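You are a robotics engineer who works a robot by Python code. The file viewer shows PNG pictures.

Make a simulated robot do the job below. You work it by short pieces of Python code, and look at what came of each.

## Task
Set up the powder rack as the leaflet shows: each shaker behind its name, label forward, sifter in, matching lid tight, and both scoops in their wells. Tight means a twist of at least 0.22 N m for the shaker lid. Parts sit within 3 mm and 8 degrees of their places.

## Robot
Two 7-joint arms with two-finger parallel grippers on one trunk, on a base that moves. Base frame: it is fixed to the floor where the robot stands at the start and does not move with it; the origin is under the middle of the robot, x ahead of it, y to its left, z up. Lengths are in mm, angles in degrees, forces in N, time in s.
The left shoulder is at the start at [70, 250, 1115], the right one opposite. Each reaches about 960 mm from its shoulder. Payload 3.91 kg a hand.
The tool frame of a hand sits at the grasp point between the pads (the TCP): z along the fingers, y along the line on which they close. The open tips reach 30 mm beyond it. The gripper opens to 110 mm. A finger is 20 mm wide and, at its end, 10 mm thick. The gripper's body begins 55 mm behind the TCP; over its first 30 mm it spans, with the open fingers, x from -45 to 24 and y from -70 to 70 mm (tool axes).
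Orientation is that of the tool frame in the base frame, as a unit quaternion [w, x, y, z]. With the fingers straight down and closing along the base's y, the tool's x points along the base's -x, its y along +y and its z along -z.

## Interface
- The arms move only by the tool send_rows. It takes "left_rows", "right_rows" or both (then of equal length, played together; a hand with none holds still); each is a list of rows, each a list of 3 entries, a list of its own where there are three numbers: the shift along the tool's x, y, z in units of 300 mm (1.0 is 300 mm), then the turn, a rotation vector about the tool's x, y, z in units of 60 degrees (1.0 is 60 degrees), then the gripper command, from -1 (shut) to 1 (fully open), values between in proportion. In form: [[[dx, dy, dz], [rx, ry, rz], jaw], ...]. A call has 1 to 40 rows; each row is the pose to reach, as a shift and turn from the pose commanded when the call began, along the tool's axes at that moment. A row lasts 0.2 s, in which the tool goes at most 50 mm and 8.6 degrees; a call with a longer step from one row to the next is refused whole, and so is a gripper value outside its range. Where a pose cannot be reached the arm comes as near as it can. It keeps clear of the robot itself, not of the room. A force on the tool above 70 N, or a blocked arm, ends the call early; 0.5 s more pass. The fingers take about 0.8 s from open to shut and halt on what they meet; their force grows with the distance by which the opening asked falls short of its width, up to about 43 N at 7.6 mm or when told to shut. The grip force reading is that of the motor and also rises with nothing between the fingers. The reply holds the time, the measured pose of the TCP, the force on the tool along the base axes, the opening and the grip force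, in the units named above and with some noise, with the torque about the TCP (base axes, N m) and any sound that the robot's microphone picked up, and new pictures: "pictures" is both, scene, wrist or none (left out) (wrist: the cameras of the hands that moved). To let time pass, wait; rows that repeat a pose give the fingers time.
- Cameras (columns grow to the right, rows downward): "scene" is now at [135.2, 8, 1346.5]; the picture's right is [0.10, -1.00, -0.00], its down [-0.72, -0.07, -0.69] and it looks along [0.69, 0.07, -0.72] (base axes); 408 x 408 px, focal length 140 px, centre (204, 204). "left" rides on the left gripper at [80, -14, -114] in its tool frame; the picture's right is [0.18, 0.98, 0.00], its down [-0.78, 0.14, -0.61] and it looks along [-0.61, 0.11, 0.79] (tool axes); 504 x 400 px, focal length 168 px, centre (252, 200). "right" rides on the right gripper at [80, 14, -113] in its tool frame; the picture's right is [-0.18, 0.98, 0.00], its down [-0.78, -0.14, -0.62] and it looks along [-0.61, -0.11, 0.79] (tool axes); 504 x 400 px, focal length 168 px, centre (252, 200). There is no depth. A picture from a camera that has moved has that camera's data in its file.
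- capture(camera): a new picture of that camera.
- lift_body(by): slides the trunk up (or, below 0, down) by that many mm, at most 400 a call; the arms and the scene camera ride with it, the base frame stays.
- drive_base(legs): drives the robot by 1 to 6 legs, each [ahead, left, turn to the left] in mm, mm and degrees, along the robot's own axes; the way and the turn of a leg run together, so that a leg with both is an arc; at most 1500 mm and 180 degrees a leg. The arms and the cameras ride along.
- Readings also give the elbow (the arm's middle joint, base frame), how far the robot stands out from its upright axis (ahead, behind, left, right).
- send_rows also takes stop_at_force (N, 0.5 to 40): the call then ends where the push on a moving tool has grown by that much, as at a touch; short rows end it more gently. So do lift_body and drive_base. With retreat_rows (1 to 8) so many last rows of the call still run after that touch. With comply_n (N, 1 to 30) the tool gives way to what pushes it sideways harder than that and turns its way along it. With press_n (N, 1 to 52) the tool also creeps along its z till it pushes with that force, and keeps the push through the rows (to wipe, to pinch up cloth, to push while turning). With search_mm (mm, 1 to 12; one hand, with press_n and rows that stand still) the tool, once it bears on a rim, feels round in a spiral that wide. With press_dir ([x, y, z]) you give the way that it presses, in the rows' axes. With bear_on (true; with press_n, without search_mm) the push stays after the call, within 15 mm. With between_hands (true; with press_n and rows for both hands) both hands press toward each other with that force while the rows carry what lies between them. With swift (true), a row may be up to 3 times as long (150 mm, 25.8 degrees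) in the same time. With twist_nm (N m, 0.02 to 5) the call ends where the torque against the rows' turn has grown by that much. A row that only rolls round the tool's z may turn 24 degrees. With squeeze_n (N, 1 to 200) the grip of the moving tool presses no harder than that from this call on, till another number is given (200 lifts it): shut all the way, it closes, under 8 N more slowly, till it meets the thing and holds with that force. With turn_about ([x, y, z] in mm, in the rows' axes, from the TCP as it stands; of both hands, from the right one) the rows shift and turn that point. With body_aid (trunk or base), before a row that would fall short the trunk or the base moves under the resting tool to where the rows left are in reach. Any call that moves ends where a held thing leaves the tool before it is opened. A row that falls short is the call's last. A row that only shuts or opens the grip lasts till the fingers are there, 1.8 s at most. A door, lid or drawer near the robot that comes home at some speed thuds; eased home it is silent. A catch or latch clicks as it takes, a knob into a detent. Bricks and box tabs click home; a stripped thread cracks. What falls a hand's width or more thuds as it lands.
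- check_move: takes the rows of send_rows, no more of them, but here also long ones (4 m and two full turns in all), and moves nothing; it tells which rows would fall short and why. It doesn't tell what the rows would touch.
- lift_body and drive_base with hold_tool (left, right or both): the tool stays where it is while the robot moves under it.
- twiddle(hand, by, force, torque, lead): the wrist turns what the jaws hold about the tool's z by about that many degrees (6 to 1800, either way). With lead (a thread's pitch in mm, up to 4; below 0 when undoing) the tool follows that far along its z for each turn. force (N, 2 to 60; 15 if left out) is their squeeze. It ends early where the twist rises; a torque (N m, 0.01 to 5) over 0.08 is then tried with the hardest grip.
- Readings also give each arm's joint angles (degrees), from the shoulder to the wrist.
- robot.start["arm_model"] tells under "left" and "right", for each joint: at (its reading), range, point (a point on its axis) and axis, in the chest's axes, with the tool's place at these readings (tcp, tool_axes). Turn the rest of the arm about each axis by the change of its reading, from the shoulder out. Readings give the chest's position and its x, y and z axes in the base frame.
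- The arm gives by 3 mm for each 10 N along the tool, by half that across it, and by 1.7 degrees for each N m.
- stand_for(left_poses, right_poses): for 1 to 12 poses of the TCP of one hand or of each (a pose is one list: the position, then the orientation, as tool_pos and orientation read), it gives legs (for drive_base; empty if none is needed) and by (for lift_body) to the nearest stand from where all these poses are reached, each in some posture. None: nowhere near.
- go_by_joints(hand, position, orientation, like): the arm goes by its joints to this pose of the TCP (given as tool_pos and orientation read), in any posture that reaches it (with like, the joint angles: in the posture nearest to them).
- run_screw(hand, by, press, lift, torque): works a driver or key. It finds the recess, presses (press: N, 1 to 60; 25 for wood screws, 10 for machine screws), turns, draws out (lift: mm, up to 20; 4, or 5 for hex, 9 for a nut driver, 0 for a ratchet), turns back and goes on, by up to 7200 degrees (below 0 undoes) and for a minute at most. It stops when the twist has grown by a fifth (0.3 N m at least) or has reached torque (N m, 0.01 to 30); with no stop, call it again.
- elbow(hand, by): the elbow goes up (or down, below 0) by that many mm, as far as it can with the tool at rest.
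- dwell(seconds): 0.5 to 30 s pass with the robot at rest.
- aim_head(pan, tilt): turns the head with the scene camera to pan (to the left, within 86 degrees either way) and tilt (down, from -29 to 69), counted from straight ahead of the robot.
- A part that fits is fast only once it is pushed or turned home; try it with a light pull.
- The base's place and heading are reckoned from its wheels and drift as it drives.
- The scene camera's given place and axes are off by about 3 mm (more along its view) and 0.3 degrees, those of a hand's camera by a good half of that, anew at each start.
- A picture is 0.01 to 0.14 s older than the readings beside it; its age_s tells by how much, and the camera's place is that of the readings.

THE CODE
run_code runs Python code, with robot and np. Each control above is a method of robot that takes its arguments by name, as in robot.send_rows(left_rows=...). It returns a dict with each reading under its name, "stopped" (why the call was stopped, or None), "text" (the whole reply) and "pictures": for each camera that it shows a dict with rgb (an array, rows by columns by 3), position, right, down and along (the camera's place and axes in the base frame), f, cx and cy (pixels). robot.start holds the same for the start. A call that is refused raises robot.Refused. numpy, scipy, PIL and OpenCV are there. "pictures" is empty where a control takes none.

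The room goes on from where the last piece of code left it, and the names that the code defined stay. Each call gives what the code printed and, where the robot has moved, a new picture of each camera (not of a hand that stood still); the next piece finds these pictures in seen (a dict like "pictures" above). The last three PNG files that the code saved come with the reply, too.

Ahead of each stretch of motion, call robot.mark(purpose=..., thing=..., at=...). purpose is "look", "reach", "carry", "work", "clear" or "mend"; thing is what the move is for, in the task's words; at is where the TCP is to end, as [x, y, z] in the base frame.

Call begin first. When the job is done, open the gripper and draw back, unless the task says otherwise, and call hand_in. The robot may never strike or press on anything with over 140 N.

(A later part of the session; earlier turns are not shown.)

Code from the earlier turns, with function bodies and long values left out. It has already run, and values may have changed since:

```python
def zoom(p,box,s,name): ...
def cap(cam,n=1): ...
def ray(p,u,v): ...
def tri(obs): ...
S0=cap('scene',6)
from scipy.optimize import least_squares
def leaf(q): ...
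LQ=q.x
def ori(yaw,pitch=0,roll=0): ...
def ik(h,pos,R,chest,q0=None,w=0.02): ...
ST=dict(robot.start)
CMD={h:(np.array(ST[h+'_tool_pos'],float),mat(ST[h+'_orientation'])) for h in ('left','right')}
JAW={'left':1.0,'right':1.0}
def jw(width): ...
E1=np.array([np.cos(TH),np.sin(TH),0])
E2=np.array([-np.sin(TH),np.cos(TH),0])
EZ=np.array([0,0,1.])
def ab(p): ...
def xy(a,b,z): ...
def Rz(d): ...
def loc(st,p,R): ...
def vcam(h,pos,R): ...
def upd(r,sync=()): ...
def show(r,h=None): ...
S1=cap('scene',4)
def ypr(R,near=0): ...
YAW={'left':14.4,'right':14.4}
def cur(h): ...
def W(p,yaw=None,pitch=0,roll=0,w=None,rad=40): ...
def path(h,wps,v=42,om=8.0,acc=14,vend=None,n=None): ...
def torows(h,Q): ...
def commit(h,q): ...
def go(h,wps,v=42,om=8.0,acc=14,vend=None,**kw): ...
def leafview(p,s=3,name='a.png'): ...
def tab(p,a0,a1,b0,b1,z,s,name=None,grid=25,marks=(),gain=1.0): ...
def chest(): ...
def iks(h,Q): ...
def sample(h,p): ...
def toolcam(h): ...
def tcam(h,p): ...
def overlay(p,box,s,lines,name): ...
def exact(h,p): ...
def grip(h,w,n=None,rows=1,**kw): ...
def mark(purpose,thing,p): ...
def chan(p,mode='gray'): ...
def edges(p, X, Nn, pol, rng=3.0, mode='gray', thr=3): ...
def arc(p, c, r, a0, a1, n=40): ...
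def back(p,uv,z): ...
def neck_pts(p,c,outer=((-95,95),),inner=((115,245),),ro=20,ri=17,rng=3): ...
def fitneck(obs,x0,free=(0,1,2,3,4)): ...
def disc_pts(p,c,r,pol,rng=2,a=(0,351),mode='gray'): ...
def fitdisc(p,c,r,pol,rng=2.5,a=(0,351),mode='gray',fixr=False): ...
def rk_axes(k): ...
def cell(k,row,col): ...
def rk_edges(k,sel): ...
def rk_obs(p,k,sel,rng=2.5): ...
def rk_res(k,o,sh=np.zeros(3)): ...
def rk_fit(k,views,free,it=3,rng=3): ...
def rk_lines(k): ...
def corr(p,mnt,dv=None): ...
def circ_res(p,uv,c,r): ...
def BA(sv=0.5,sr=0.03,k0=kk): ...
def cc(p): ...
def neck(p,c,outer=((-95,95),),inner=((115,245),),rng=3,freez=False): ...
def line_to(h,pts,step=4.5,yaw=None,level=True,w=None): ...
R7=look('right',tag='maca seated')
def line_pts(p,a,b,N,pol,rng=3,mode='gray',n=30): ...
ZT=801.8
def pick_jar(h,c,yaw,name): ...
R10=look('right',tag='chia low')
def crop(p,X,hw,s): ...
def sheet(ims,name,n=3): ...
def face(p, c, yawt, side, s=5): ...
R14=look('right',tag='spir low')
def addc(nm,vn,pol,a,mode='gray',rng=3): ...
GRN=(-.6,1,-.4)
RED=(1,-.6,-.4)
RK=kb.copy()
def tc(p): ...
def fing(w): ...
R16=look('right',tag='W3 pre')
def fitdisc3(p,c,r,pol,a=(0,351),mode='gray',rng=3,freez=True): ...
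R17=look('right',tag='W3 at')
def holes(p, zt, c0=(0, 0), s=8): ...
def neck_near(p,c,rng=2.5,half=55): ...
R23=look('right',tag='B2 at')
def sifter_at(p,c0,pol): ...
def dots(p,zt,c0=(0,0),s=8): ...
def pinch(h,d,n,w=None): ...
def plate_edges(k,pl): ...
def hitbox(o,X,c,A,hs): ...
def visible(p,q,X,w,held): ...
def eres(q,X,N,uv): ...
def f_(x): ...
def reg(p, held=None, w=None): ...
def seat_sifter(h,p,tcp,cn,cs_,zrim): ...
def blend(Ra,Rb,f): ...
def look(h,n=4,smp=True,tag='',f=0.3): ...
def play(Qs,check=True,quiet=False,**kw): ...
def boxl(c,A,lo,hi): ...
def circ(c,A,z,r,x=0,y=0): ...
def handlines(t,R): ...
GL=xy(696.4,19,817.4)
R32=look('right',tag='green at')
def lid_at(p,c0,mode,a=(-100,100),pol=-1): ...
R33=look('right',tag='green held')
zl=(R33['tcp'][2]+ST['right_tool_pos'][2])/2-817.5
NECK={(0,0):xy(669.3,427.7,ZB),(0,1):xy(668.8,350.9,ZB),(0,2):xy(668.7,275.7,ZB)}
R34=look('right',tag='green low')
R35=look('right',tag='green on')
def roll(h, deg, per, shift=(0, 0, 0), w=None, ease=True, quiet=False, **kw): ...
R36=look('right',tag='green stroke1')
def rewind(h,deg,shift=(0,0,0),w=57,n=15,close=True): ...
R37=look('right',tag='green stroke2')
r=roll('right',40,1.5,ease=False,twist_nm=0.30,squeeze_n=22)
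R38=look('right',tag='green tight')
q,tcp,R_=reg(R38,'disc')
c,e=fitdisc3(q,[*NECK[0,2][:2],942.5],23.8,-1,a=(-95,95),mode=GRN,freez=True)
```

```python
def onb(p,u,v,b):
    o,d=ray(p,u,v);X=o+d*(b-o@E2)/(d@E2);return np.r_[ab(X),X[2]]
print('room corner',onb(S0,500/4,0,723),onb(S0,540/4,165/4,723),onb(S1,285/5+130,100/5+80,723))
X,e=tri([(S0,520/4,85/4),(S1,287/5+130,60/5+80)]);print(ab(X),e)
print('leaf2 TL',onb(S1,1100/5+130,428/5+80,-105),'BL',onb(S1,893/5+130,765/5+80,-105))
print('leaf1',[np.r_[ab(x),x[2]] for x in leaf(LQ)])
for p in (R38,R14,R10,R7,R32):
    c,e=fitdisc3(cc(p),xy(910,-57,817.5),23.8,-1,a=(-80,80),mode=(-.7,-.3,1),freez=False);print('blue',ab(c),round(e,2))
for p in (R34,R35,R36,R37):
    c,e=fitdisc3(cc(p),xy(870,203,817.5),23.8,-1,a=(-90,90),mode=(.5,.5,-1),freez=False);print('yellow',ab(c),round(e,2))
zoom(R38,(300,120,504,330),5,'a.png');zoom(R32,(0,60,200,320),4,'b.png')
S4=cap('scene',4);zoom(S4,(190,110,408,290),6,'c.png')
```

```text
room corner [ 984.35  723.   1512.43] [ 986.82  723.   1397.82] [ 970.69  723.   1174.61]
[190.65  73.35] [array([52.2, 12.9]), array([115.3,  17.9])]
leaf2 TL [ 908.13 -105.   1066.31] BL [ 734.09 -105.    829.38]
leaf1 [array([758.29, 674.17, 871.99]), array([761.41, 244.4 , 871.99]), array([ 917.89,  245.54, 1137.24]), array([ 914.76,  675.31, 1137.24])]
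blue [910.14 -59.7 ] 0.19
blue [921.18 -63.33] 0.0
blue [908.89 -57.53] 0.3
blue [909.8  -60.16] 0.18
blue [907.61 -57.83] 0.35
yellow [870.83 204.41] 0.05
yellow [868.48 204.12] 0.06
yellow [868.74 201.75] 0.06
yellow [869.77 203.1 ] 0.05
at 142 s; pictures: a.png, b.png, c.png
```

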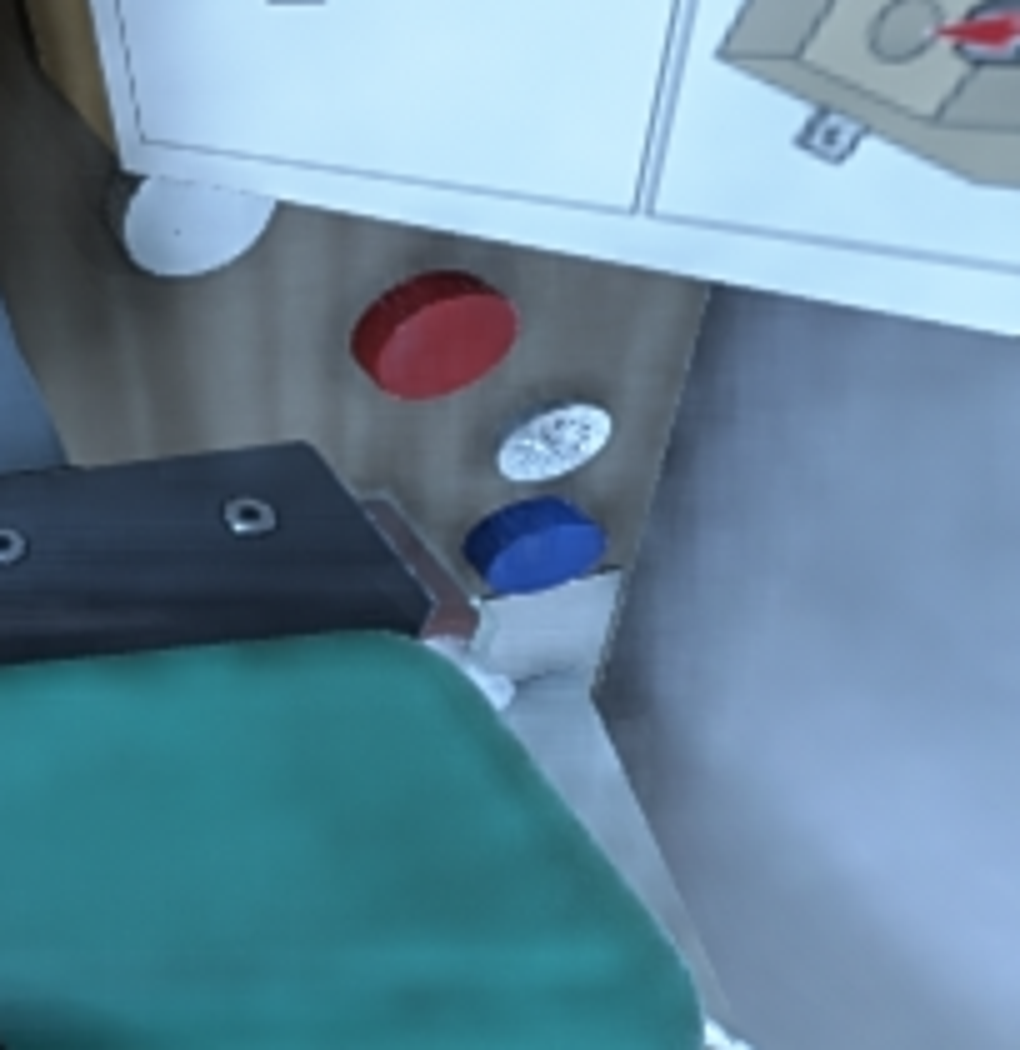

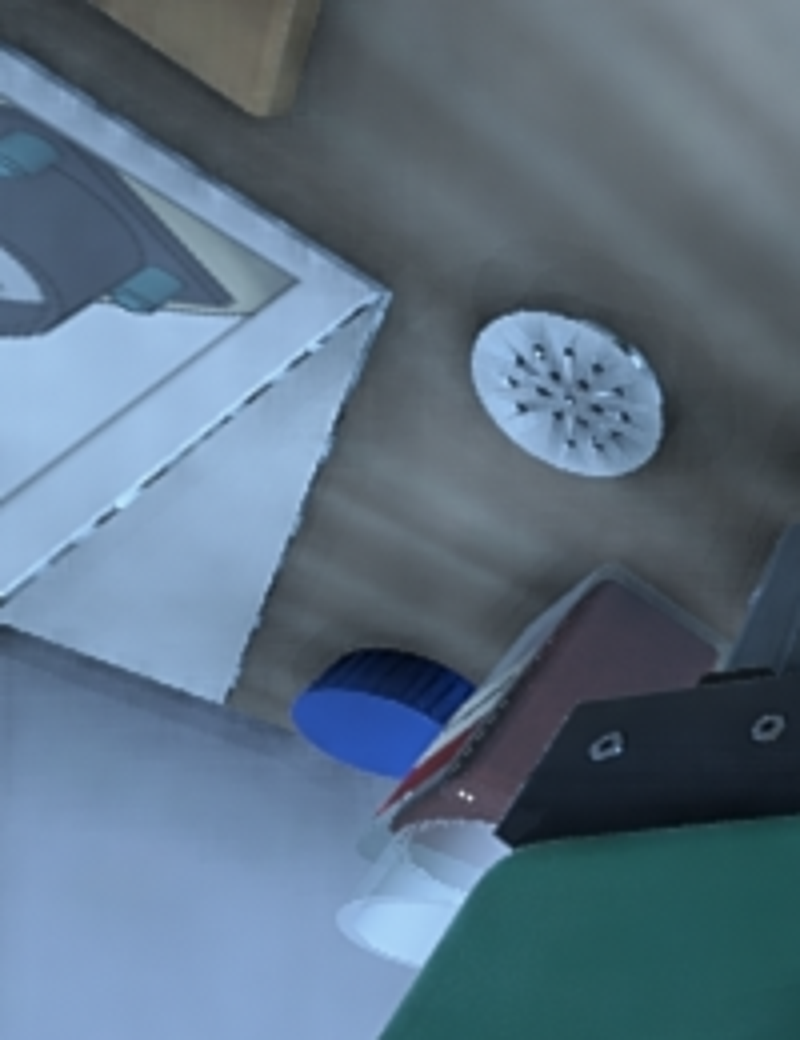

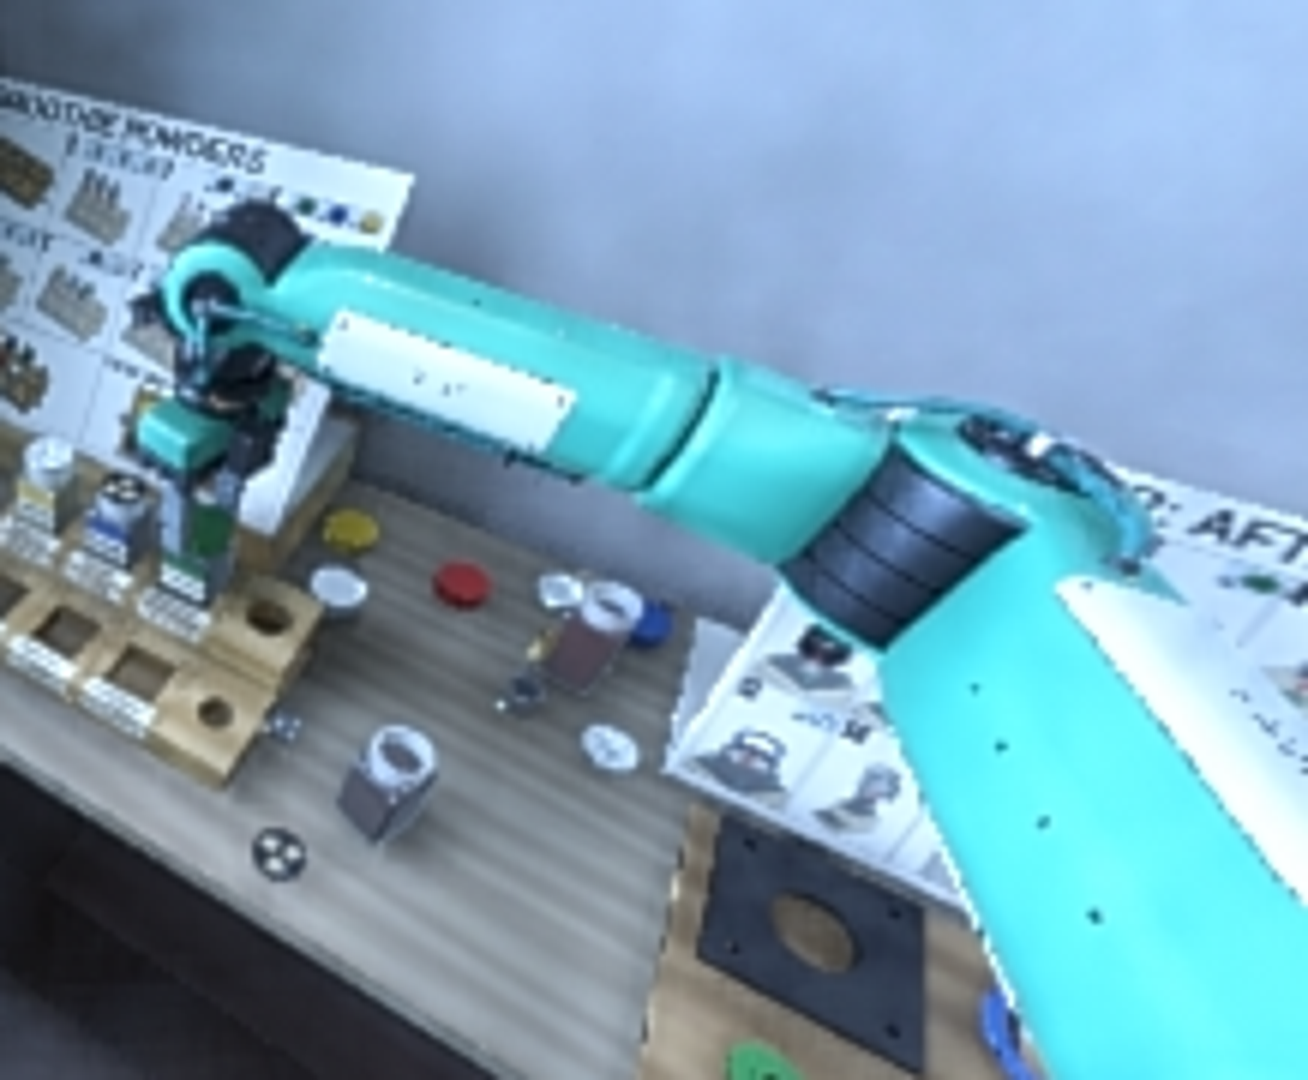

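```python
import itertools
ABZ=np.array([E1,E2,EZ]).T
def obox(lo,hi): return (ABZ@((np.array(lo)+hi)/2.),ABZ,(np.array(hi)-lo)/2.)
def board(a0,z0,b0,b1,L):
    u=E1*np.sin(np.radians(30.3))+EZ*np.cos(np.radians(30.3));n=np.cross(E2,u)
    return (xy(a0,(b0+b1)/2,z0)+u*L/2,np.array([u,E2,n]).T,np.array([L/2,(b1-b0)/2,3]))
def jarbox(a,b,yaw,z0=ZT): return (xy(a,b,z0+36.5),Rz(-15+yaw),np.array([23,23,36.5]))
def neckbox(a,b,z0=ZT,r=19,h=91): return (xy(a,b,z0+h/2),ABZ,np.array([r,r,h/2]))
OBS={'wall':obox((966,-900,0),(1100,900,2000)),'lwall':obox((-600,721,0),(1100,900,2000)),'sill':obox((-600,663,890),(535,730,930)),
'leaf1':board(760,872,243,676,310),'stand1':obox((750,242,800),(958,678,874)),'leaf2':board(762,802,-540,-103,310),
'chip':jarbox(828,-17,-7),'chipn':neckbox(828,-17),'cacao':jarbox(596,71,-22),'cacaon':neckbox(596,71),'scoopS':obox((748,-5,800),(780,24,880)),
'coco':jarbox(544,597,0),'cocon':neckbox(544,597),'rackb':obox((626,172,800),(712,466,871)),'rackf':obox((541,172,800),(626,466,837))}
for i in range(3): OBS['jar0%d'%i]=neckbox(*ab(cell(RK,0,i)),847,24,98)
def sd(P,box):
    c,A,h=box;d=np.abs((P-c)@A)-h
    return np.linalg.norm(np.maximum(d,0),axis=-1)+np.minimum(d.max(-1),0)
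def grid(lo,hi,s=9): return np.array(list(itertools.product(*[np.linspace(a,b,max(2,int((b-a)/s)+2)) for a,b in zip(lo,hi)])))
def handpts(h,w):
    sy=1 if h=='right' else -1
    return {'body':grid((-23,-63,-102),(24,63,-55)),'motor':grid((-45,-40,-102),(-23,40,-58)),'cam':grid((64,sy*14-18,-148),(102,sy*14+18,-103)),
     'fing':np.vstack([grid((-10,w/2,-55),(10,w/2+12,30),6),grid((-10,-w/2-12,-55),(10,-w/2,30),6)])}
def clear(h,pos,R,w=60,q0=None,skip=(),full=False):
    c,A=chest();q,e,el=ik(h,A.T@(pos-c),A.T@R,np.zeros(3),ST[h+'_joint angles'] if q0 is None else q0);el=A@el+c;wr=pos-R[:,2]*190
    parts={k:(pos+P@R.T,0) for k,P in handpts(h,w).items()}
    parts['flange']=(np.linspace(pos-R[:,2]*120,wr,6),36);parts['wrist']=(wr[None],60);parts['fore']=(np.linspace(wr,el,30),52);parts['elbow']=(el[None],80)
    out=sorted((round(float(sd(P,b).min()-r_),0),k,o) for k,(P,r_) in parts.items() for o,b in OBS.items() if o not in skip)
    return (q,e,out[:4],el) if full else out[:3]
def leanpose(c,yaw,pitch,ztip=808):
    R=ori(yaw,pitch);tip=np.array([c[0],c[1],ztip]);return tip+(R[:,2]*((812.5-ztip)/R[2,2]))*0-R[:,2]*30,R
BLU=xy(909.5,-58.5,817.5);YEL=xy(869.5,203.3,817.5)
for yaw in(-45,-60,-75,-90,-105):
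    for pitch in(0,12,18,24):
        p_,R_=leanpose(BLU,yaw,pitch);q,e,o,el=clear('right',p_,R_,full=True);print('blue',yaw,pitch,round(e),q[[5,6]].round(),o[:3])
for yaw,pitch in((-285,0),(-285,10),(-285,15),(-105,-25),(-105,-30),(-120,-30),(-135,-30),(-150,-30),(-90,-30)):
    p_,R_=leanpose(YEL,yaw,pitch);q0=np.array(ST['right_joint angles'],float);q0[6]=-120-(yaw+15);q,e,o,el=clear('right',p_,R_,56,q0,full=True);print('yel',yaw,pitch,round(e),q.round(),o)
```

```text
blue -45 0 0 [  81. -102.] [(-32.0, 'fore', 'leaf2'), (-14.0, 'wrist', 'leaf2'), (-3.0, 'wrist', 'wall')]
blue -45 12 0 [ 78. -91.] [(2.0, 'fore', 'leaf2'), (8.0, 'body', 'leaf2'), (9.0, 'wrist', 'leaf2')]
blue -45 18 0 [ 78. -86.] [(8.0, 'body', 'leaf2'), (12.0, 'body', 'chipn'), (14.0, 'body', 'chip')]
blue -45 24 0 [ 78. -81.] [(3.0, 'body', 'chipn'), (6.0, 'body', 'chip'), (8.0, 'body', 'leaf2')]
blue -60 0 0 [ 81. -87.] [(-32.0, 'fore', 'leaf2'), (-14.0, 'wrist', 'leaf2'), (-4.0, 'body', 'wall')]
blue -60 12 0 [ 81. -77.] [(3.0, 'fore', 'leaf2'), (9.0, 'body', 'wall'), (10.0, 'motor', 'wall')]
blue -60 18 0 [ 82. -73.] [(7.0, 'body', 'chipn'), (9.0, 'body', 'chip'), (14.0, 'body', 'leaf2')]
blue -60 24 0 [ 83. -69.] [(-1.0, 'body', 'chipn'), (1.0, 'body', 'chip'), (13.0, 'fing', 'chip')]
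blue -75 0 0 [ 81. -72.] [(-32.0, 'fore', 'leaf2'), (-14.0, 'wrist', 'leaf2'), (-10.0, 'body', 'wall')]
blue -75 12 0 [ 84. -64.] [(-0.0, 'body', 'wall'), (2.0, 'fore', 'leaf2'), (9.0, 'body', 'chipn')]
blue -75 18 0 [ 86. -60.] [(1.0, 'body', 'chipn'), (4.0, 'body', 'wall'), (7.0, 'body', 'chip')]
blue -75 24 0 [ 88. -57.] [(-6.0, 'body', 'chipn'), (1.0, 'body', 'chip'), (5.0, 'fing', 'chip')]
blue -90 0 0 [ 81. -56.] [(-32.0, 'fore', 'leaf2'), (-14.0, 'wrist', 'leaf2'), (-10.0, 'body', 'wall')]
blue -90 12 0 [ 86. -51.] [(-6.0, 'body', 'wall'), (-1.0, 'body', 'chipn'), (-0.0, 'fore', 'leaf2')]
blue -90 18 0 [ 89. -48.] [(-9.0, 'body', 'chipn'), (-3.0, 'body', 'wall'), (7.0, 'body', 'chip')]
blue -90 24 0 [ 92. -46.] [(-13.0, 'body', 'chipn'), (-1.0, 'body', 'wall'), (1.0, 'body', 'chip')]
blue -105 0 0 [ 81. -41.] [(-32.0, 'fore', 'leaf2'), (-14.0, 'wrist', 'leaf2'), (-6.0, 'body', 'wall')]
blue -105 12 0 [ 88. -38.] [(-6.0, 'body', 'wall'), (-5.0, 'fore', 'leaf2'), (-3.0, 'wrist', 'wall')]
blue -105 18 0 [ 92. -37.] [(-6.0, 'body', 'wall'), (-3.0, 'wrist', 'wall'), (-1.0, 'body', 'chipn')]
blue -105 24 0 [ 95. -36.] [(-7.0, 'body', 'wall'), (-4.0, 'wrist', 'wall'), (-1.0, 'body', 'chipn')]
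yel -285 0 0 [  76.   20.  -83.   50. -101.   83.  150.] [(-18.0, 'wrist', 'leaf1'), (-10.0, 'fore', 'leaf1'), (6.0, 'flange', 'leaf1'), (17.0, 'body', 'leaf1')]
yel -285 10 0 [  73.   26.  -79.   57. -100.   76.  149.] [(19.0, 'wrist', 'leaf1'), (27.0, 'fore', 'leaf1'), (27.0, 'motor', 'leaf1'), (29.0, 'fing', 'stand1')]
yel -285 15 0 [ 71.  28. -77.  60. -98.  72. 149.] [(29.0, 'fing', 'stand1'), (33.0, 'body', 'wall'), (36.0, 'motor', 'leaf1'), (36.0, 'motor', 'stand1')]
yel -105 -25 0 [ 67.  32. -72.  64. -95.  65. -35.] [(28.0, 'cam', 'leaf1'), (30.0, 'fing', 'stand1'), (34.0, 'body', 'wall'), (37.0, 'wrist', 'wall')]
yel -105 -30 0 [ 65.  34. -70.  66. -93.  61. -37.] [(30.0, 'fing', 'stand1'), (33.0, 'body', 'wall'), (37.0, 'wrist', 'wall'), (39.0, 'cam', 'leaf1')]
yel -120 -30 0 [  65.   36.  -73.   72. -102.   56.  -14.] [(20.0, 'fing', 'stand1'), (41.0, 'body', 'wall'), (41.0, 'cam', 'leaf1'), (48.0, 'body', 'stand1')]
yel -135 -30 0 [  67.   37.  -78.   77. -113.   54.   10.] [(11.0, 'fing', 'stand1'), (33.0, 'body', 'stand1'), (36.0, 'body', 'leaf1'), (41.0, 'cam', 'leaf1')]
yel -150 -30 0 [  69.   36.  -82.   80. -122.   56.   34.] [(4.0, 'fing', 'stand1'), (21.0, 'body', 'stand1'), (22.0, 'body', 'leaf1'), (41.0, 'cam', 'leaf1')]
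yel -90 -30 0 [ 66.  31. -68.  57. -87.  68. -58.] [(8.0, 'wrist', 'wall'), (13.0, 'body', 'wall'), (16.0, 'fore', 'wall'), (20.0, 'fing', 'stand1')]
at 142 s; pictures: none, as the robot has not moved
```

```python
res=[]
for yaw in(-48,-52,-56,-60):
    for pitch in(14,16,18):
        p_,R_=leanpose(BLU,yaw,pitch,809);p_=p_+R_[:,0]*0
        q,e,o,el=clear('right',p_,R_,58,full=True);print(yaw,pitch,o,el[2].round())
def pathclear(h,Q,skip=(),step=1,verbose=False):
    q=np.array(ST[h+'_joint angles'],float);worst=[]
    for i,x in enumerate(Q):
        if i%step and i!=len(Q)-1: continue
        w=max((x[6]+1)*55,ST[h+'_width'] if x[6]<-.9 else 0)
        q,e,o,el=clear(h,x[:3],ori(*x[3:6]),w,q,skip,True);worst.append((o[0],i))
        if verbose: print(i,o[:2],round(e),q[6].round(),ab(el).round(),el[2].round())
    return sorted(worst)[:3],q.round()
```

```text
-48 14 [(8.0, 'fore', 'leaf2'), (9.0, 'body', 'leaf2'), (16.0, 'motor', 'wall'), (16.0, 'wrist', 'leaf2')] 1100.0
-48 16 [(9.0, 'body', 'leaf2'), (13.0, 'fore', 'leaf2'), (15.0, 'body', 'chipn'), (17.0, 'body', 'chip')] 1101.0
-48 18 [(9.0, 'body', 'leaf2'), (12.0, 'body', 'chipn'), (13.0, 'body', 'chip'), (17.0, 'cam', 'chipn')] 1102.0
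-52 14 [(8.0, 'fore', 'leaf2'), (11.0, 'body', 'leaf2'), (15.0, 'motor', 'wall'), (17.0, 'body', 'wall')] 1100.0
-52 16 [(10.0, 'body', 'leaf2'), (14.0, 'body', 'chipn'), (14.0, 'fore', 'leaf2'), (16.0, 'body', 'chip')] 1101.0
-52 18 [(10.0, 'body', 'leaf2'), (11.0, 'body', 'chipn'), (13.0, 'body', 'chip'), (19.0, 'cam', 'chipn')] 1102.0
-56 14 [(9.0, 'fore', 'leaf2'), (11.0, 'body', 'leaf2'), (13.0, 'motor', 'wall'), (14.0, 'body', 'wall')] 1101.0
-56 16 [(11.0, 'body', 'leaf2'), (13.0, 'body', 'chipn'), (14.0, 'body', 'chip'), (14.0, 'fore', 'leaf2')] 1101.0
-56 18 [(10.0, 'body', 'chipn'), (11.0, 'body', 'chip'), (11.0, 'body', 'leaf2'), (18.0, 'body', 'wall')] 1102.0
-60 14 [(9.0, 'fore', 'leaf2'), (11.0, 'body', 'leaf2'), (11.0, 'body', 'wall'), (12.0, 'motor', 'wall')] 1101.0
-60 16 [(11.0, 'body', 'chipn'), (12.0, 'body', 'leaf2'), (13.0, 'body', 'chip'), (13.0, 'body', 'wall')] 1102.0
-60 18 [(8.0, 'body', 'chipn'), (10.0, 'body', 'chip'), (14.0, 'body', 'leaf2'), (15.0, 'body', 'wall')] 1102.0
at 142 s; pictures: none, as the robot has not moved
```

```python
pb,Rb=leanpose(BLU,-55,16.5,809)
pre=pb+EZ*26-E1*8+E2*8
mark('clear','green lid',R38['tcp']+EZ*40)
grip('right',58,quiet=True)
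t=CMD['right'][0]
Q=path('right',[W(t+EZ*40,YAW['right'],rad=25),W(xy(800,70,985),-65,16.5,rad=70),W(pre+EZ*60-E1*25+E2*30,-55,16.5,rad=40),W(pre,-55,16.5)],vend=.5)
print(pathclear('right',Q,skip=('jar02',),verbose=True))
```

```text
0 [(33.0, 'fing', 'jar01'), (65.0, 'fing', 'rackb')] 0 17.0 [674. -92.] 1127.0
1 [(37.0, 'fing', 'jar01'), (80.0, 'fing', 'leaf1')] 0 17.0 [675. -93.] 1137.0
2 [(63.0, 'fing', 'jar01'), (74.0, 'fing', 'leaf1')] 0 10.0 [ 678. -108.] 1144.0
3 [(59.0, 'fing', 'leaf1'), (81.0, 'body', 'leaf1')] 0 0.0 [ 682. -129.] 1146.0
4 [(55.0, 'fing', 'leaf1'), (68.0, 'body', 'leaf1')] 0 -9.0 [ 684. -150.] 1148.0
5 [(63.0, 'body', 'leaf1'), (65.0, 'fing', 'leaf1')] 0 -19.0 [ 685. -171.] 1150.0
6 [(66.0, 'body', 'leaf1'), (84.0, 'fing', 'leaf1')] 0 -29.0 [ 685. -192.] 1153.0
7 [(78.0, 'body', 'leaf1'), (96.0, 'fing', 'scoopS')] 0 -38.0 [ 684. -215.] 1155.0
8 [(76.0, 'fing', 'scoopS'), (81.0, 'fing', 'chipn')] 0 -48.0 [ 681. -242.] 1154.0
9 [(49.0, 'fing', 'chipn'), (56.0, 'fing', 'scoopS')] 0 -57.0 [ 676. -267.] 1150.0
10 [(24.0, 'fing', 'chipn'), (42.0, 'fing', 'chip')] 0 -64.0 [ 670. -289.] 1143.0
11 [(5.0, 'fing', 'chipn'), (23.0, 'fing', 'chip')] 0 -70.0 [ 665. -304.] 1136.0
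12 [(6.0, 'fing', 'chip'), (6.0, 'fing', 'chipn')] 0 -74.0 [ 662. -312.] 1129.0
13 [(14.0, 'fing', 'chip'), (14.0, 'fing', 'chipn')] 0 -75.0 [ 660. -315.] 1122.0
14 [(14.0, 'body', 'leaf2'), (19.0, 'fing', 'chip')] 0 -76.0 [ 658. -317.] 1117.0
15 [(12.0, 'body', 'leaf2'), (20.0, 'body', 'chipn')] 0 -77.0 [ 658. -317.] 1114.0
16 [(11.0, 'body', 'leaf2'), (18.0, 'body', 'chipn')] 0 -77.0 [ 657. -318.] 1112.0
([((5.0, 'fing', 'chipn'), 11), ((6.0, 'fing', 'chip'), 12), ((11.0, 'body', 'leaf2'), 16)], array([  77.,   52.,  -89.,   82., -113.,   83.,  -77.]))
at 142 s; pictures: scene, right
```

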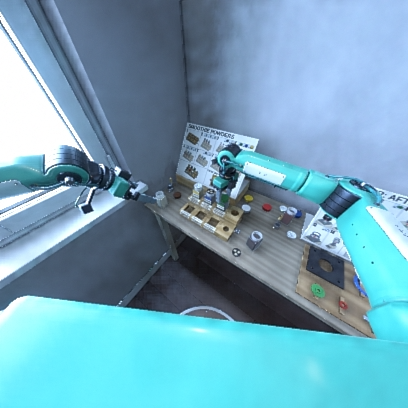

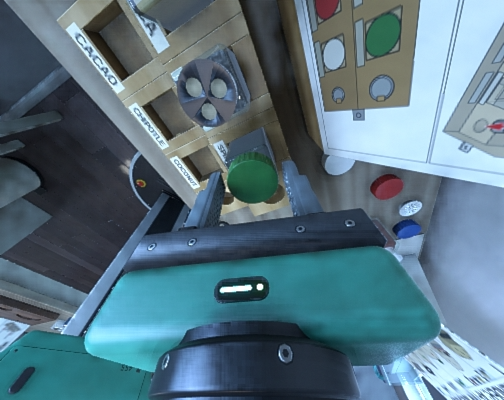

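```python
pre=pb+EZ*26-E1*4+E2*7
Q=path('right',[W(t+EZ*40,YAW['right'],rad=25),W(xy(815,70,1000),-62,16.5,rad=70),W(pre+EZ*100-E1*6+E2*25,-55,16.5,rad=40),W(pre,-55,16.5)],vend=.4)
w_,q_=pathclear('right',Q,skip=('jar02',));print(w_)
assert w_[0][0][0]>=10
mark('reach','blue lid',pb)
play({'right':Q})
R39=look('right',tag='blue pre')
BLUE=(-.7,-.3,1)
c,e=fitdisc3(cc(R39),BLU,23.8,-1,a=(-100,100),mode=BLUE,freez=False,rng=4);print(ab(c),e)
print(clear('right',R39['tcp'],R39['R'],58))
overlay(cc(R39),(130,60,400,260),5,[circ(c,np.eye(3),0,23.8),circ(c,np.eye(3),ZT-c[2],23.8),[xy(762,-103,802),xy(915,-103,1066)],[xy(762,-103,802),xy(960,-103,802),xy(960,100,802)]],'a.png')
S5=cap('scene',4);overlay(S5,(250,140,370,260),9,boxl(R39['tcp'],R39['R'],(-23,-63,-102),(24,63,-55))+[[xy(762,-103,802),xy(915,-103,1066)]],'b.png')
```

```text
[((11.0, 'body', 'leaf2'), 17), ((11.0, 'body', 'leaf2'), 18), ((12.0, 'body', 'leaf2'), 16)]
t 147.0 stopped: None
  right [ 855.6 -275.8  862.3] err [-0.83  1.33 -1.46] [ 0.5  -0.09  0.06] w 57.5 g 0.1 F [0.0, -0.5, -0.3] T [0.01, -0.01, -0.02] 
    q [78.7, 52.2, -91.3, 82.7, -111.9, 81.8, -76.7] elbow ab [ 659.16 -323.  ] 1120.0
  >> right joints allow a turn about the tool's z of: [280.0, -90.0]
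  exact right ab [897.37 -45.57] 861.6 ypr [-55.    16.19   0.4 ] vs cmd [-1.43  0.85 -2.18] [ 0.47 -0.14  0.11]
[908.69 -58.61] 0.10489558105110154
[(10.0, 'body', 'leaf2'), (17.0, 'body', 'chipn'), (23.0, 'body', 'wall')]
at 147 s; pictures: scene, right, a.png, b.png
```

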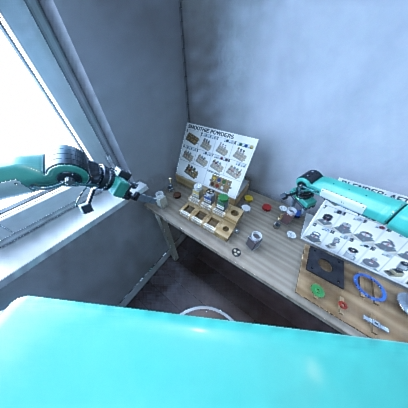

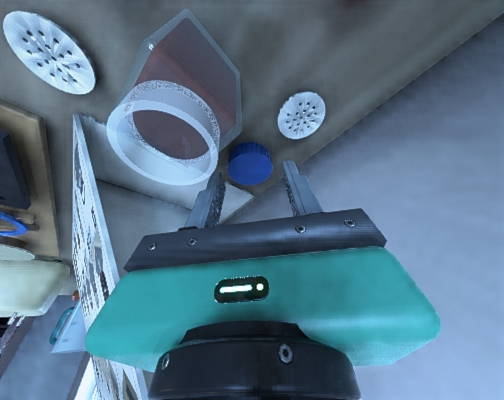

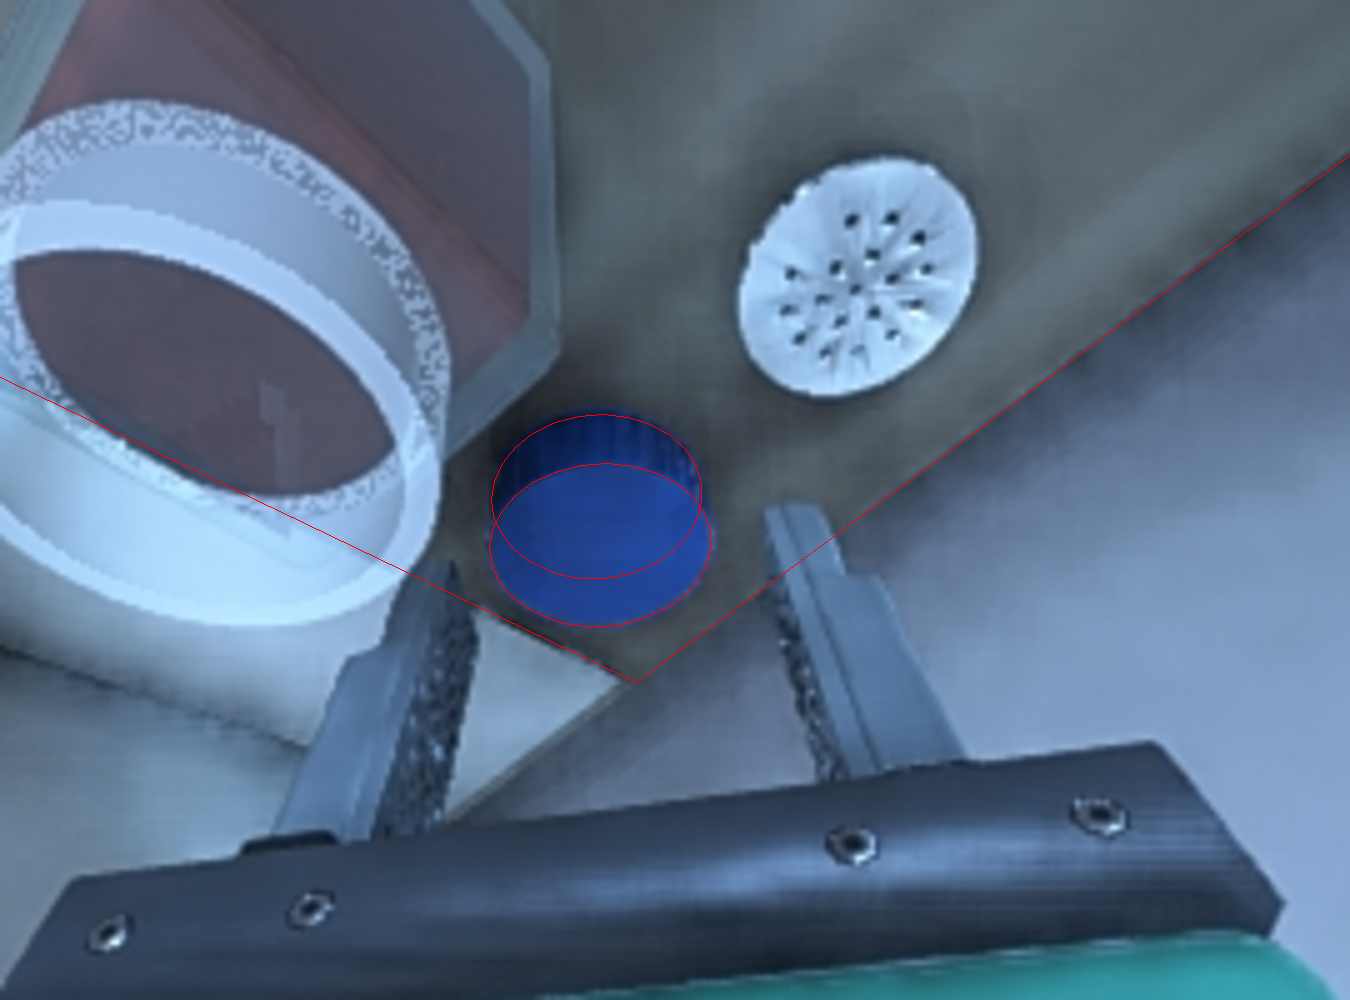

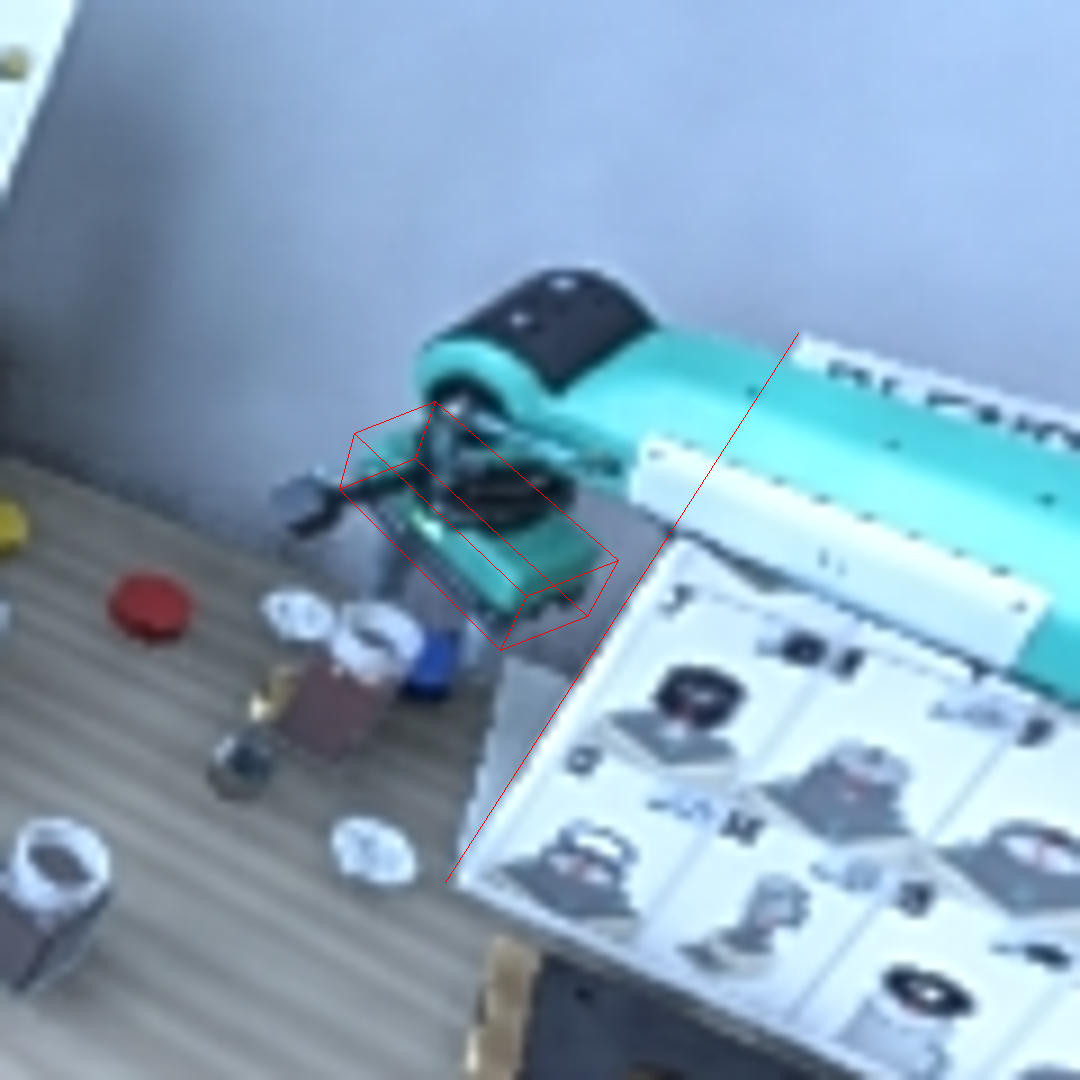

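```python
pb,Rb=leanpose(c,-55,16.5,809)
Q=line_to('right',[pb+EZ*13,pb],step=5,level=False);print(pathclear('right',Q,step=2))
r=play({'right':Q},stop_at_force=6)
assert not r['stopped']
r=grip('right',0,15)
assert 44<ST['right_width']<50
R40=look('right',tag='blue held')
c,e=fitdisc3(cc(R40),c,23.8,-1,a=(-70,70),mode=BLUE,freez=False,rng=4)
zc=(R40['tcp'][2]+ST['right_tool_pos'][2])/2-R40['tcp'][2]
c,e=fitdisc3(cc(R40),c-EZ*zc,23.8,-1,a=(-70,70),mode=BLUE,freez=False,rng=2)
ol=R40['R'].T@(c-R40['tcp']);nl=R40['R'].T@EZ;print(ol,nl,e)
overlay(cc(R40),(190,120,320,220),9,[circ(c,np.eye(3),0,23.8),circ(c,np.eye(3),-15.7,23.8)],'a.png')
```

```text
([((6.0, 'body', 'leaf2'), 2), ((8.0, 'body', 'leaf2'), 4), ((9.0, 'body', 'leaf2'), 0)], array([  77.,   51.,  -92.,   80., -113.,   79.,  -78.]))
t 148.6 stopped: None
  right [ 857.4 -284.   839.4] err [-0.27  0.82  1.64] [ 0.36 -0.05  0.02] w 57.5 g 0.1 F [-0.3, 0.8, -1.0] T [-0.02, 0.01, 0.03] 
    q [78.3, 51.9, -93.8, 80.9, -111.6, 78.6, -77.2] elbow ab [ 659.21 -320.5 ] 1112.1
  >> right joints allow a turn about the tool's z of: [260.0, -90.0]
t 149.9 stopped: None
  right [ 857.3 -284.3  839.3] err [-0.37  0.52  1.54] [0.31 0.12 0.05] w 46.6 g 12.4 F [-0.7, 0.5, 0.2] T [-0.02, 0.02, -0.01] 
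    q [78.3, 51.9, -93.9, 80.7, -111.5, 78.7, -77.4] elbow ab [ 658.93 -317.89] 1112.9
  >> right joints allow a turn about the tool's z of: [260.0, -90.0]
  exact right ab [903.83 -52.49] 839.0 ypr [-54.88  16.09   0.21] vs cmd [1.78 0.19 1.27] [0.32 0.11 0.14]
[-3.49  0.24 23.56] [-0.28  0.   -0.96] 0.17962700641445448
at 150 s; pictures: scene, right, a.png
```

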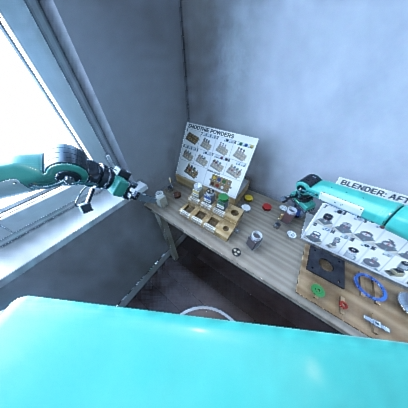

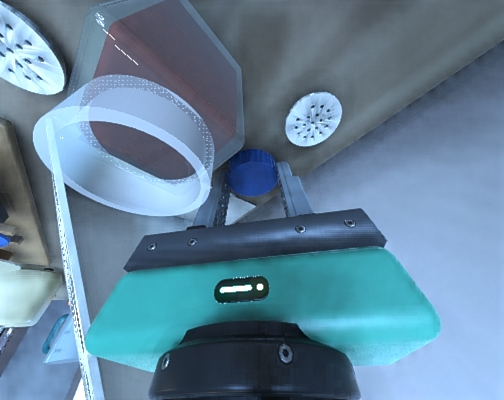

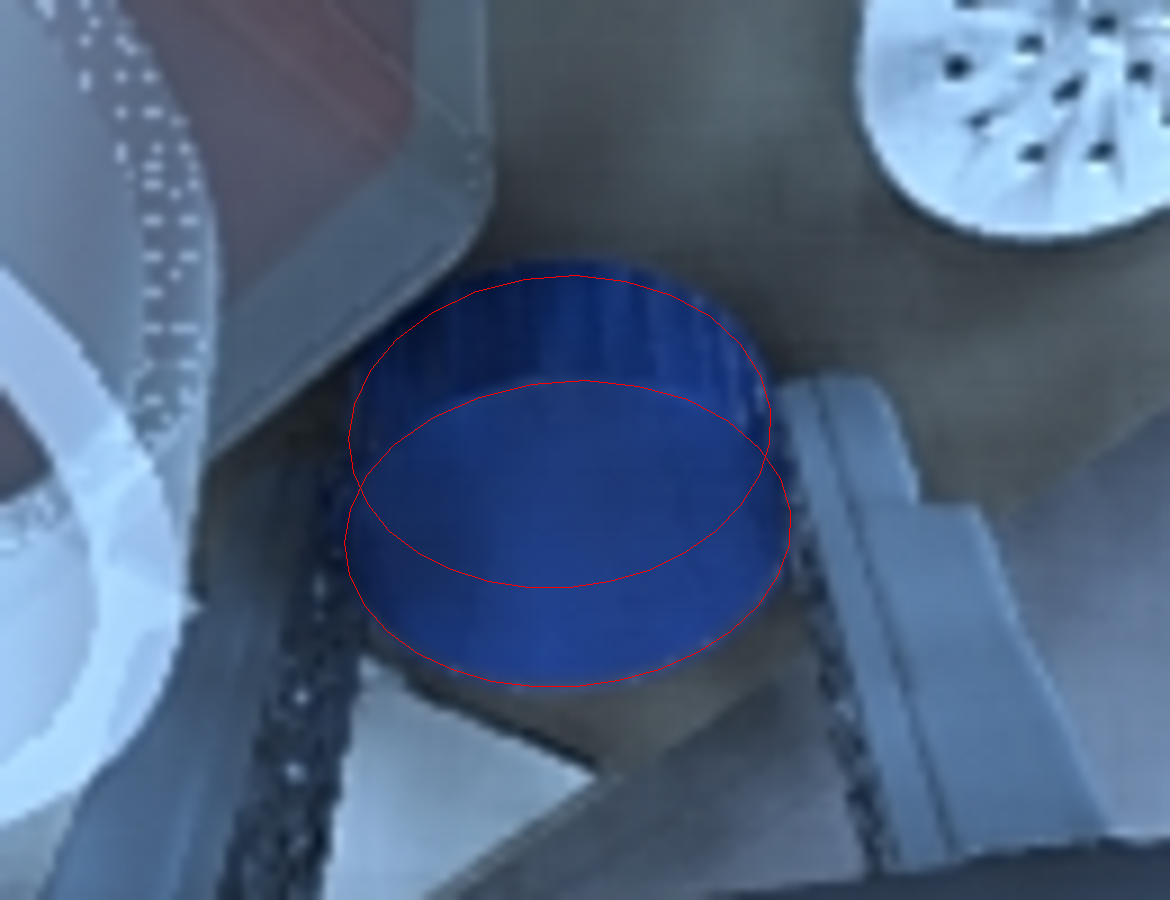

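```python
LO=[]
for p,c0,mode in ((R32,GL,GRN),(R33,GL,GRN),(R39,c,BLUE),(R40,c,BLUE),(R16,xy(862,89,817.5),RED),(R17,xy(862,89,817.5),RED),(R23,GL,GRN),(R34,YEL,(.5,.5,-1)),(R36,YEL,(.5,.5,-1)),(R38,xy(862,89,817.5),RED),(R38,BLU,BLUE)):
    q=cc(p);ct,e=fitdisc3(q,[*c0[:2],817.5],23.8,-1,a=(-80,80),mode=mode,freez=False)
    ut=disc_pts(q,ct,23.8,-1,1.5,(-80,80),mode);ub=disc_pts(q,ct-EZ*15.7,23.8,-1,3.5,(115,245) if p is not R40 else (150,245),mode);LO.append((q,ut,ub,ct))
def f_(x):
    o=[]
    for i,(q,ut,ub,ct) in enumerate(LO):
        cxy=x[3+3*i:5+3*i];dz=x[5+3*i]
        o+=[circ_res(q,ut,np.r_[cxy,ZT+x[1]+dz],x[0]),circ_res(q,ub,np.r_[cxy,ZT+dz],x[2]),[dz/0.6*.6]]
    return np.concatenate(o)
x0=np.r_[23.8,15.7,23.8,np.concatenate([np.r_[l_[3][:2],0] for l_ in LO])]
o=least_squares(f_,x0,loss='soft_l1',f_scale=.3);print(o.x[:3],np.median(np.abs(o.fun)))
for i in range(len(LO)): print(ab(o.x[3+3*i:]),o.x[5+3*i].round(2),ab(LO[i][3]))
```

```text
[23.39 16.57 23.5 ] 0.10510993168329016
[696.34  19.11] -0.94 [695.87  18.74]
[695.24  18.88] -0.92 [694.77  18.59]
[907.27 -57.12] 1.2 [908.65 -58.65]
[909.59 -56.17] 1.54 [911.49 -58.43]
[861.29  88.91] 0.47 [861.64  88.48]
[860.87  88.64] 1.02 [861.86  87.56]
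[695.41  18.61] 0.51 [695.97  18.35]
[871.15 204.33] -0.42 [870.83 204.44]
[868.16 201.74] 0.38 [868.76 201.7 ]
[862.64  88.08] -0.21 [862.73  87.88]
[910.23 -59.98] -0.44 [910.14 -59.7 ]
at 150 s; pictures: none, as the robot has not moved
```

```python
def lid_res(q,ut,ub,cb,Rl_,H,f_r):
    o=[]
    if len(ut):
        ct=cb+EZ*(H-f_r);dep=(ct-q['position'])@q['along'];r0=circ_res(q,ut,ct,Rl_-f_r);r1=circ_res(q,ut,ct,Rl_-f_r+.1)
        sg=np.sign(r0-r1);o.append(r0*sg-f_r*q['f']/dep)
    if len(ub): o.append(circ_res(q,ub,cb,Rl_))
    return np.concatenate(o)
def f_(x):
    o=[]
    for i,(q,ut,ub,ct) in enumerate(LO):
        o+=[lid_res(q,ut,ub,np.r_[x[3+3*i:5+3*i],ZT+x[5+3*i]],*x[:3]),[x[5+3*i]]]
    return np.concatenate(o)
x0[:3]=24,17,1.5
o=least_squares(f_,x0,loss='soft_l1',f_scale=.3);print(o.x[:3],np.median(np.abs(o.fun)))
for i in range(len(LO)): print(ab(o.x[3+3*i:]),o.x[5+3*i].round(2),ab(LO[i][3]))
```

```text
[23.51 16.7   0.36] 0.10242549790734394
[696.4   19.18] -1.16 [695.87  18.74]
[695.31  18.94] -1.13 [694.77  18.59]
[907.37 -57.23] 1.0 [908.65 -58.65]
[909.69 -56.28] 1.34 [911.49 -58.43]
[861.35  88.89] 0.35 [861.64  88.48]
[860.94  88.64] 0.95 [861.86  87.56]
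[695.45  18.68] 0.52 [695.97  18.35]
[871.17 204.29] -0.44 [870.83 204.44]
[868.12 201.7 ] 0.49 [868.76 201.7 ]
[862.69  88.1 ] -0.21 [862.73  87.88]
[910.27 -59.93] -0.4 [910.14 -59.7 ]
at 150 s; pictures: none, as the robot has not moved
```

```python
LH=16.5
cb=xy(910.85,-57.6,ZT-0.15);ob=R40['R'].T@(cb-R40['tcp']);ob[1]=0;print('lid bottom centre in tool',ob)
e_=ypr(R40['R'],-55);ec=cur('right')[3:6];pit,rol=ec[1]*.5+e_[1]*.5,ec[2]*.5+e_[2]*.5;print(e_,ec)
yawP=55
Rp=ori(yawP,pit,rol);tgt=np.r_[NECK[0,1][:2],940+9]-Rp@ob
t=CMD['right'][0]
Q=path('right',[W(t+EZ*25-E1*4+E2*7,-55,pit,rol,rad=15),W(t+EZ*135-E1*10+E2*32,-55,pit,rol,rad=45),W(xy(770,120,1015),-5,pit,rol,rad=70),W([*tgt[:2],1012],yawP,pit,rol,rad=30),W(tgt,yawP,pit,rol)],vend=.5,acc=10,om=8.3)
w_,q_=pathclear('right',Q,skip=('jar01',));print(len(Q),w_,q_)
assert w_[0][0][0]>=7
mark('carry','blue lid',tgt-EZ*16)
play({'right':Q})
R41=look('right',tag='blue low')
q,tcp,R_=reg(R41,'disc');cs_=tcp+R_@ob;print('lid bottom',ab(cs_),cs_[2],'neck',ab(NECK[0,1]),'tilt',np.degrees(R_@nl)[:2])
overlay(q,(195,120,315,215),9,[circ(cs_,np.eye(3),LH,23.6),circ(cs_,np.eye(3),0,23.6),circ(NECK[0,1],np.eye(3),2,20.1),circ(NECK[0,1],np.eye(3),-17,20.1)],'a.png')
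```

```text
lid bottom centre in tool [ 2.03  0.   38.32]
[-54.88  16.09   0.21] [-54.97  16.31   0.15]
23 [((9.0, 'body', 'leaf2'), 0), ((10.0, 'body', 'leaf2'), 1), ((12.0, 'body', 'leaf2'), 2)] [  86.   17.  -84.   84. -102.   80. -153.]
t 155.6 stopped: None
  right [732.1 159.7 985.9] err [ 0.18  1.08 -0.47] [ 0.1  -0.04 -0.03] w 46.6 g 13.1 F [-1.3, 0.2, 0.0] T [0.01, 0.01, -0.02] 
    q [87.5, 17.8, -86.9, 86.0, -100.3, 77.4, -151.6] elbow ab [673.7 -81.3] 1156.0
  >> right joints allow a turn about the tool's z of: [350.0, -20.0]
  exact right ab [666.52 341.66] 984.8 ypr [54.87 16.38  0.22] vs cmd [ 0.32 -1.1  -1.56] [ 0.17 -0.07 -0.12]
  reg ab [ 0.05 -0.45] 0.66 [-0.01 -0.02 -0.03] 200 0.08
lid bottom [669.6  349.52] 948.136062046913 neck [668.8 350.9] tilt [-0.18 -0.23]
at 156 s; pictures: scene, right, a.png
```

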